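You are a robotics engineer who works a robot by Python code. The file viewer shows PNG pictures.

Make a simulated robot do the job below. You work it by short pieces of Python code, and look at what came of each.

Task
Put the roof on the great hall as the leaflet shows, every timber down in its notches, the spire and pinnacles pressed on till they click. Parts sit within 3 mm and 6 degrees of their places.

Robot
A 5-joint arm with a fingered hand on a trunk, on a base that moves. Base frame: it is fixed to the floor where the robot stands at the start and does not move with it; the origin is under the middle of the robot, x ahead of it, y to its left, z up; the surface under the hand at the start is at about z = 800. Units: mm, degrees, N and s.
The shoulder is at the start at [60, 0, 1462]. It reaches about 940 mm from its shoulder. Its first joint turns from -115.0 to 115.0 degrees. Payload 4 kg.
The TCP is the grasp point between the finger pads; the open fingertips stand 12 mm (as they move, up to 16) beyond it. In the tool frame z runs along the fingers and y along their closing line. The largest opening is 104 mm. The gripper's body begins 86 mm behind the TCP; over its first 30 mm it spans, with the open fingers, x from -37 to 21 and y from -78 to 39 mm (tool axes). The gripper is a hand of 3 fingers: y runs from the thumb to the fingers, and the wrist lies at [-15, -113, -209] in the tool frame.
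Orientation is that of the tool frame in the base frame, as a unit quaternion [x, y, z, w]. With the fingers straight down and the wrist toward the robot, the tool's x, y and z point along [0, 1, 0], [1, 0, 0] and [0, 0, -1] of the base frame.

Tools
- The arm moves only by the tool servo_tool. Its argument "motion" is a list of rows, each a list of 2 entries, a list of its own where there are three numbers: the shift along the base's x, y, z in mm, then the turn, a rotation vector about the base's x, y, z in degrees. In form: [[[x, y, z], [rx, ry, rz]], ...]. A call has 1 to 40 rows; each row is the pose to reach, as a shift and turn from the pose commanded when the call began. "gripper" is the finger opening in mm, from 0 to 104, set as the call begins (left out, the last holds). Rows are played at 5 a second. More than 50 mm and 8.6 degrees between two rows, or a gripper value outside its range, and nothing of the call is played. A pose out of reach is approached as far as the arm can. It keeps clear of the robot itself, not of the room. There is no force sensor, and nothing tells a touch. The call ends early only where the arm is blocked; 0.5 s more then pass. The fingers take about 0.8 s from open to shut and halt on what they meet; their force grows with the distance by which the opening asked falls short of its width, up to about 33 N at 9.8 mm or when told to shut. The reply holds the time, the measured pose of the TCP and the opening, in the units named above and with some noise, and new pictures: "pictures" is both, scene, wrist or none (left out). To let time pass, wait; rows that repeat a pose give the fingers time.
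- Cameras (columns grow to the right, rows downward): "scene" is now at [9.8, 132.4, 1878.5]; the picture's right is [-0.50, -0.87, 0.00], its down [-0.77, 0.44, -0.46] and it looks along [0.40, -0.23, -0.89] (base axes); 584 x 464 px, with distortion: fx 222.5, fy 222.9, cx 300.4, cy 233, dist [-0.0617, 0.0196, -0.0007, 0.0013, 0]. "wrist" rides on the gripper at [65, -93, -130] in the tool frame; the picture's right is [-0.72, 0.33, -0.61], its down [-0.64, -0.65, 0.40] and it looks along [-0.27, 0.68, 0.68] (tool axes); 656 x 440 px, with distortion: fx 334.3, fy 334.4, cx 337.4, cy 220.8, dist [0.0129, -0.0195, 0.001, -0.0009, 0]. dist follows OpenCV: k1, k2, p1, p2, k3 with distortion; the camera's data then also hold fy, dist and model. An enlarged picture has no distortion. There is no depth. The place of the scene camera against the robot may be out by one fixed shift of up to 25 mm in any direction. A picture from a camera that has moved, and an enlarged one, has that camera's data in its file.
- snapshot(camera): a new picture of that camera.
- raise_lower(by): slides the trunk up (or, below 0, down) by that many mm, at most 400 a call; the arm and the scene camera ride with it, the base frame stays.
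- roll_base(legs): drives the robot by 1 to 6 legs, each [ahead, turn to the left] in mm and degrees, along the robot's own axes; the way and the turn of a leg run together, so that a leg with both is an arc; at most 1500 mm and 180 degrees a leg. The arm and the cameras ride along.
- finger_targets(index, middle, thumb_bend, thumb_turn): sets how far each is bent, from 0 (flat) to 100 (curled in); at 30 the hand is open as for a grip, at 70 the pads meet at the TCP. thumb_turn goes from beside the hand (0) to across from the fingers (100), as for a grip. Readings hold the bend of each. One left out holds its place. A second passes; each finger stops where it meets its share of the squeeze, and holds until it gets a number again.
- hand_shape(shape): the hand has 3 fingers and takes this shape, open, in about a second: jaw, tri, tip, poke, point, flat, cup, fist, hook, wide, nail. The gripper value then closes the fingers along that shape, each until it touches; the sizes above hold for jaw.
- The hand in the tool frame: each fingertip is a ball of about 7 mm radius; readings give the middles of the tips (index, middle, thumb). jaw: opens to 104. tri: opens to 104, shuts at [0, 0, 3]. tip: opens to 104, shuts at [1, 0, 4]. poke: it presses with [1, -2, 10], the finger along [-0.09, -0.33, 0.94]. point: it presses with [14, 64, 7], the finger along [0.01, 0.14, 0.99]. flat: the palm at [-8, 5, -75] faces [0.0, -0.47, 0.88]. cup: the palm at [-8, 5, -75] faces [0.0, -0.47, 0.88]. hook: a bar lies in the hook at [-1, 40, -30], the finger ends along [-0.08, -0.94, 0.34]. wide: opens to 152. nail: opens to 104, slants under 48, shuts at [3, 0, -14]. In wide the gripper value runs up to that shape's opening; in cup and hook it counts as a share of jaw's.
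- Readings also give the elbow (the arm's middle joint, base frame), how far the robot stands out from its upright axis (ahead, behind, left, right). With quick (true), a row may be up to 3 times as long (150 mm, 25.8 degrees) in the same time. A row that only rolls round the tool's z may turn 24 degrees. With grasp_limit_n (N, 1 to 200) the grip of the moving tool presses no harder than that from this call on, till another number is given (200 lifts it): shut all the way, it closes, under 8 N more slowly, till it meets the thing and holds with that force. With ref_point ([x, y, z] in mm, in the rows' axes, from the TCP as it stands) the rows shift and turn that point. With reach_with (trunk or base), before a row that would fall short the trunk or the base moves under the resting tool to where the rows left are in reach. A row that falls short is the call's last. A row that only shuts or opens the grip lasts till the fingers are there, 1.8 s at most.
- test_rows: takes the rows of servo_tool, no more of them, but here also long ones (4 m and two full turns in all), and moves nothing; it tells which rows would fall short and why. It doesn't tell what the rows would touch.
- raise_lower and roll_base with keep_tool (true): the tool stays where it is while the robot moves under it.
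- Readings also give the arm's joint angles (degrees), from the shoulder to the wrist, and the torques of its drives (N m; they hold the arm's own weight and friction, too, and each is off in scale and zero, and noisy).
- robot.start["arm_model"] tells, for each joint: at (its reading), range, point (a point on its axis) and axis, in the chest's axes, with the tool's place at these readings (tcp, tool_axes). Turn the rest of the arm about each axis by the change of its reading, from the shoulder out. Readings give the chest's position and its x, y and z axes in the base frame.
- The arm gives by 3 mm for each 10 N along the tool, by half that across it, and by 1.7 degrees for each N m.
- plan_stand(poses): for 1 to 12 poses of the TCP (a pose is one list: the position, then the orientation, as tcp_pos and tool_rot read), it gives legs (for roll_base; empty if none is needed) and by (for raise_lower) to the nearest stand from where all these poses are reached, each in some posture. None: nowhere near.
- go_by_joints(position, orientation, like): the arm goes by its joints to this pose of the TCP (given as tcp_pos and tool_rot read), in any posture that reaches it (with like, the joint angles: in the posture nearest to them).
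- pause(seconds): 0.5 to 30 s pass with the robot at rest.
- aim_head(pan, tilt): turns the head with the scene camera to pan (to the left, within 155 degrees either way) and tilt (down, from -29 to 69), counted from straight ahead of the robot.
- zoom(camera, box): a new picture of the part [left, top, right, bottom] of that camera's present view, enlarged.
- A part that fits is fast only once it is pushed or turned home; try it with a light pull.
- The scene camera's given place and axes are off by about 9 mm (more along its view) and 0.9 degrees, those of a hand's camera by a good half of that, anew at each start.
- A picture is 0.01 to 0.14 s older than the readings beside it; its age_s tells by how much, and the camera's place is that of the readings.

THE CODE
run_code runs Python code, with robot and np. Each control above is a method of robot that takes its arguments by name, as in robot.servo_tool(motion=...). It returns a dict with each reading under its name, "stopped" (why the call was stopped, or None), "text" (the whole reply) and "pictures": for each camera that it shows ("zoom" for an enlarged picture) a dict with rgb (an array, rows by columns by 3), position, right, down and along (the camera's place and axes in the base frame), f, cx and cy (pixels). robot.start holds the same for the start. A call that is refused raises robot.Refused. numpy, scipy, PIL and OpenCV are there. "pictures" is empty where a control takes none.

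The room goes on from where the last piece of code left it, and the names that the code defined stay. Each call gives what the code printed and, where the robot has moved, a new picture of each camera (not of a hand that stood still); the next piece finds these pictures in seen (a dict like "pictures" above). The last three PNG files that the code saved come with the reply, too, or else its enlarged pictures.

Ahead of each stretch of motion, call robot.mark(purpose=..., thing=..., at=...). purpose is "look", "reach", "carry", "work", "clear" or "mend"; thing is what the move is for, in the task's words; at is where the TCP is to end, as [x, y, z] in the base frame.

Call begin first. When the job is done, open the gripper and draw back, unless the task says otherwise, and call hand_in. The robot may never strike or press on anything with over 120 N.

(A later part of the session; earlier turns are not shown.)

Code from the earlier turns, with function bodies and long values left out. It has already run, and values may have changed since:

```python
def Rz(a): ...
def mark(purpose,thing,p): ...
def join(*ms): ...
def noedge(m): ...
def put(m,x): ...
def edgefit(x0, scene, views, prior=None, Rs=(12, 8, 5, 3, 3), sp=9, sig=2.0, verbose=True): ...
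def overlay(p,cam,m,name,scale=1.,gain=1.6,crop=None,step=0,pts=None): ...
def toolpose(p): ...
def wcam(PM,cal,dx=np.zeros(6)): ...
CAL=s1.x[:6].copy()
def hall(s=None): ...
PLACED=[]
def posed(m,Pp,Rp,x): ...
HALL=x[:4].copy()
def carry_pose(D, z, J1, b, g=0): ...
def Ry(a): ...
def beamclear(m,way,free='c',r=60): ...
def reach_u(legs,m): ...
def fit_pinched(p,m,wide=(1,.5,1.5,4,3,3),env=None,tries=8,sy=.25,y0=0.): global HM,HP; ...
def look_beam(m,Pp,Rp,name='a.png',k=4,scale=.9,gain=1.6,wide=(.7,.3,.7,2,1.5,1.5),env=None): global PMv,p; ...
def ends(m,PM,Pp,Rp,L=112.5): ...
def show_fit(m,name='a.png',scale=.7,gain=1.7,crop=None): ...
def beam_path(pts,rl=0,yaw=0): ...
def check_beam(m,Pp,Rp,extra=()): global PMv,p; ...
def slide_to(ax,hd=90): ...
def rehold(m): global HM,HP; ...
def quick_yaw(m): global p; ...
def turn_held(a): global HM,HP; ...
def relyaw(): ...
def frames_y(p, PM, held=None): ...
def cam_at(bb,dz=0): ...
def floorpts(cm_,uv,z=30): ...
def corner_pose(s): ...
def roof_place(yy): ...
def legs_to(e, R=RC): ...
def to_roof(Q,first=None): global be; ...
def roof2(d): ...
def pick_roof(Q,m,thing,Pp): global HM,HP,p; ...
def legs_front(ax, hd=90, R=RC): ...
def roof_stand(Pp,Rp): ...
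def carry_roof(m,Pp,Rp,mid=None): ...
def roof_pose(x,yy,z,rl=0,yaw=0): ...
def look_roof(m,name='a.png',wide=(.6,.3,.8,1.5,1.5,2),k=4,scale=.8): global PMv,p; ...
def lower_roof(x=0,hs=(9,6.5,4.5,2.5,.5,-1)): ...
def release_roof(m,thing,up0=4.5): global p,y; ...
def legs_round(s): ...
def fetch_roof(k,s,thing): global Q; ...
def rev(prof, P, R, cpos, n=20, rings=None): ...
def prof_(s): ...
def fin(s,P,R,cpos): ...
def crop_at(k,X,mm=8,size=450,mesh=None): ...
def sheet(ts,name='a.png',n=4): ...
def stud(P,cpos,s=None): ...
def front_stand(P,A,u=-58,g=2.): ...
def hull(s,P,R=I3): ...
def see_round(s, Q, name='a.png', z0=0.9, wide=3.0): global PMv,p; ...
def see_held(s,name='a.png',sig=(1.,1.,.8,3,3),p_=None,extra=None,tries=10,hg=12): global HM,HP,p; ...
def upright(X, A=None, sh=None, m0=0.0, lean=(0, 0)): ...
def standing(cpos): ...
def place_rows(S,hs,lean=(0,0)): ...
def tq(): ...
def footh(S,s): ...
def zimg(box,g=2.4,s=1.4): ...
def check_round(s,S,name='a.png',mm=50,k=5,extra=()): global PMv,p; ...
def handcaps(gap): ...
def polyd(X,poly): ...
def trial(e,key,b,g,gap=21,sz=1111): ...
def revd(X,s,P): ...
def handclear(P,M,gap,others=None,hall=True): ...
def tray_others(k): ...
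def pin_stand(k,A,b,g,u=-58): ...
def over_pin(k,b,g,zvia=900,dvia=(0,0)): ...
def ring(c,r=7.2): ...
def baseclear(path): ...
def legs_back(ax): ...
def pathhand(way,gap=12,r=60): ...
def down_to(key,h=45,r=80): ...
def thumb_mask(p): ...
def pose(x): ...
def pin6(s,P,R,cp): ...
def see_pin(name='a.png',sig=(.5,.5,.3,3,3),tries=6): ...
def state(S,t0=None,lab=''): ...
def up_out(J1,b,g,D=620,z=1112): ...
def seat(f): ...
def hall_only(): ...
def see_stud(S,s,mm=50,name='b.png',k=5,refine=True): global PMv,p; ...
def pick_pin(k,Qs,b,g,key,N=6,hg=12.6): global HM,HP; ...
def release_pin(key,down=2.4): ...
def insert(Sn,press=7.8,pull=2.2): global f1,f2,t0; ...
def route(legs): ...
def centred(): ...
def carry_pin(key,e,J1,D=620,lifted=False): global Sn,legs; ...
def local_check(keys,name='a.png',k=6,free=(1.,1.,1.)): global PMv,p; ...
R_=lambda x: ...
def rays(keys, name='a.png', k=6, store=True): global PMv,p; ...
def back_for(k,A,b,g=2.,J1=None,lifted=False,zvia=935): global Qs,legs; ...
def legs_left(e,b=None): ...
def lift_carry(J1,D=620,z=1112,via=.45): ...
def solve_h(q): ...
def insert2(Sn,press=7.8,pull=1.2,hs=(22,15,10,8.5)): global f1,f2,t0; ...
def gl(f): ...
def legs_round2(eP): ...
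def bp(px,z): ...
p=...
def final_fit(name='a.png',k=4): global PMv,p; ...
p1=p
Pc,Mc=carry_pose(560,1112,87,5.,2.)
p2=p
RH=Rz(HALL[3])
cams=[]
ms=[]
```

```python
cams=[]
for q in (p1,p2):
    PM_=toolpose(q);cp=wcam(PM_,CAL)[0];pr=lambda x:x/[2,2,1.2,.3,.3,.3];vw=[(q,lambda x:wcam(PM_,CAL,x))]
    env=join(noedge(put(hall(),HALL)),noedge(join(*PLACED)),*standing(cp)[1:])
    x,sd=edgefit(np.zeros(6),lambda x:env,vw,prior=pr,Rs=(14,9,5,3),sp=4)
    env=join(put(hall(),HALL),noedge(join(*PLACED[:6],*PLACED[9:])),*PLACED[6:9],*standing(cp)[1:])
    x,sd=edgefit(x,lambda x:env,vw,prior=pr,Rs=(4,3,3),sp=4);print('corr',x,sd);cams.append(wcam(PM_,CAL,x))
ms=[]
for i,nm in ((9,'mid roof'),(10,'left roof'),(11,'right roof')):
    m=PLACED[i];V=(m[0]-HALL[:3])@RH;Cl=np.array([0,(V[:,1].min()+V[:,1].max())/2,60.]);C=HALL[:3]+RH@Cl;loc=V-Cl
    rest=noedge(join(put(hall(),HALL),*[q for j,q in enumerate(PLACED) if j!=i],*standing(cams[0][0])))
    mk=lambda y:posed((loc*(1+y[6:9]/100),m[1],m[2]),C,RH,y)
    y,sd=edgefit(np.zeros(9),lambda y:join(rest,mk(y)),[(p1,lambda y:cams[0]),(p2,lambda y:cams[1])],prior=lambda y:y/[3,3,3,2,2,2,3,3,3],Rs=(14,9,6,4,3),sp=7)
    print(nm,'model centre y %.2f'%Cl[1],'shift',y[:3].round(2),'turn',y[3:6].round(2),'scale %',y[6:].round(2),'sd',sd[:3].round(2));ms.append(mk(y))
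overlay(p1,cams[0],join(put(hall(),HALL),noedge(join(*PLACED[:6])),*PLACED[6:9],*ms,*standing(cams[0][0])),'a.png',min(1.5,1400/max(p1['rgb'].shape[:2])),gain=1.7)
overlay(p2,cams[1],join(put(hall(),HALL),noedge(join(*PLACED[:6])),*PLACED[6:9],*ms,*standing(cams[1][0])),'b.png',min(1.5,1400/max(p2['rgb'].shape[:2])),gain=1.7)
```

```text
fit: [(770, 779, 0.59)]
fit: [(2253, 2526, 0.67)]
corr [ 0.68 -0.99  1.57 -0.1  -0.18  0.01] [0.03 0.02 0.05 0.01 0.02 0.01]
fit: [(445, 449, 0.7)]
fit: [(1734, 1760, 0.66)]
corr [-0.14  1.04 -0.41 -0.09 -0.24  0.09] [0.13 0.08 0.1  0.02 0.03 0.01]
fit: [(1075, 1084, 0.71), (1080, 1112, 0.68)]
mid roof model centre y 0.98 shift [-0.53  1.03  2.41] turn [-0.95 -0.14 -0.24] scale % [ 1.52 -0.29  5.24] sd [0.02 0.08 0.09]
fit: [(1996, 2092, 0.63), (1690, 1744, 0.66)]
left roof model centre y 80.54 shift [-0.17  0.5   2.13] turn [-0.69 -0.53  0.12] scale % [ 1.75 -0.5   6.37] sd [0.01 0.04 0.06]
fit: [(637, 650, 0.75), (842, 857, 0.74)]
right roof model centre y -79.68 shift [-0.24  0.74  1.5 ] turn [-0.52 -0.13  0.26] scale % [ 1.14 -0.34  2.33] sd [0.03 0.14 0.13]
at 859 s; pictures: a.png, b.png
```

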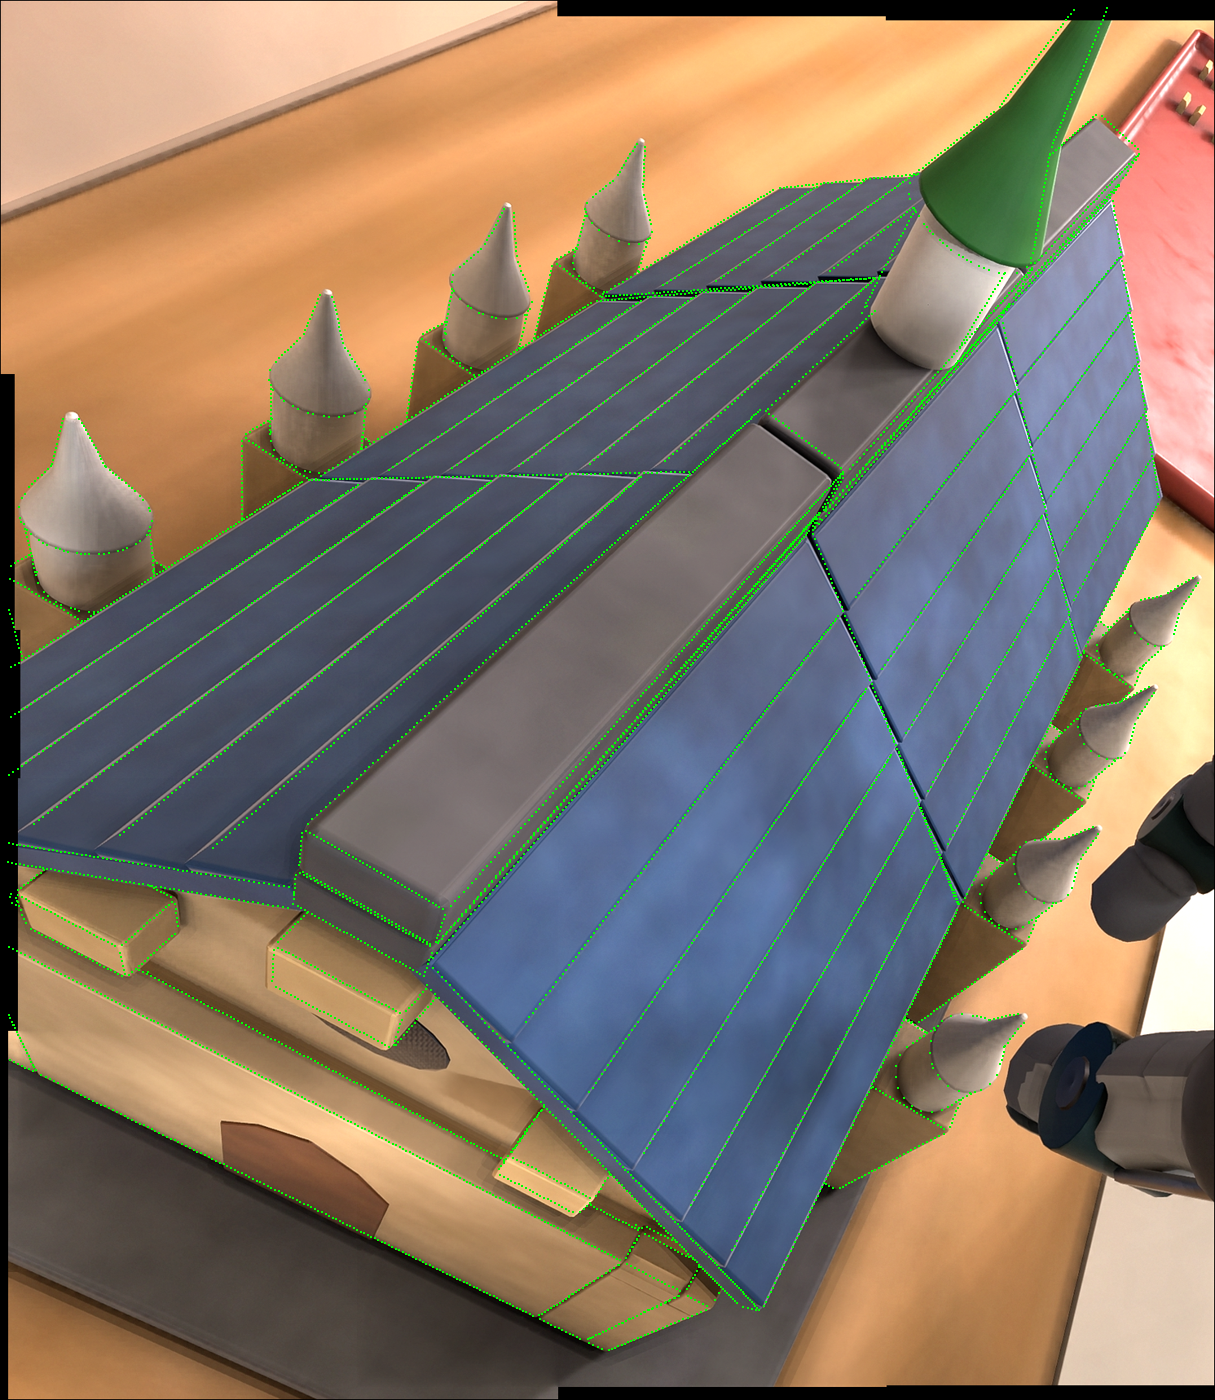

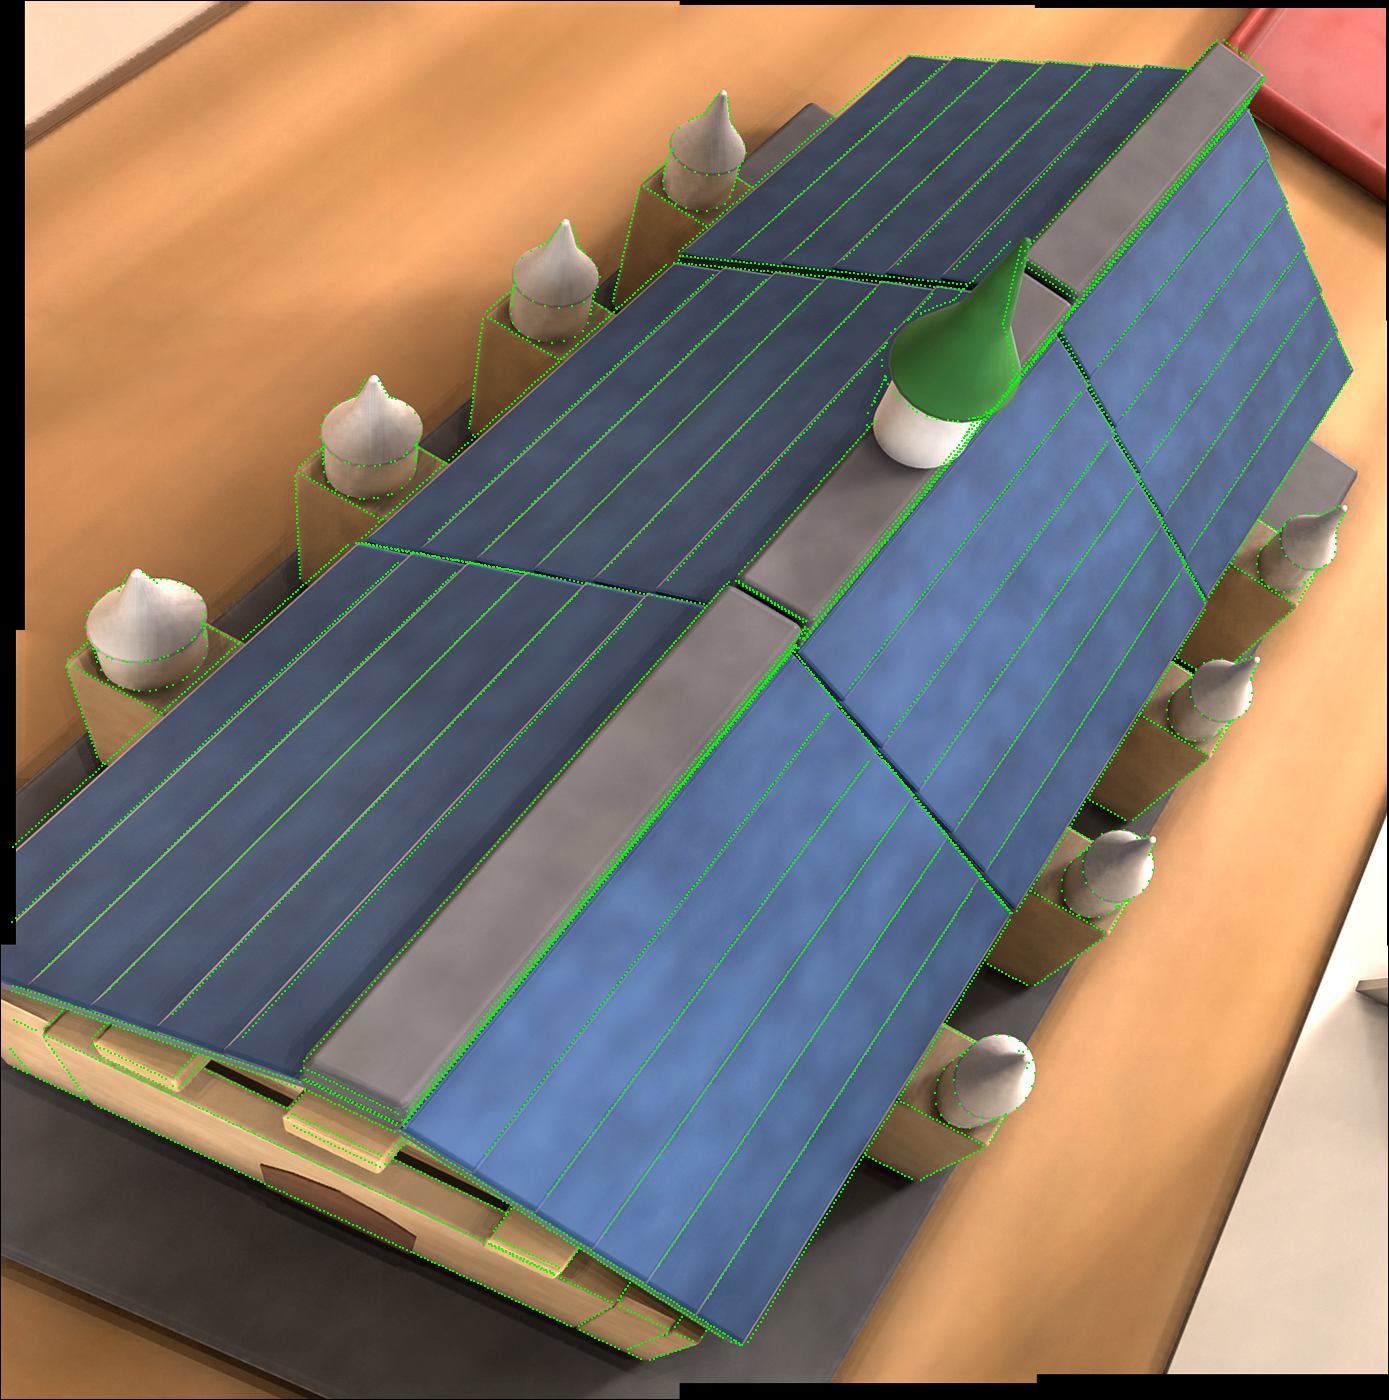

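Request:
hand_in()

```text
Handed in.
```

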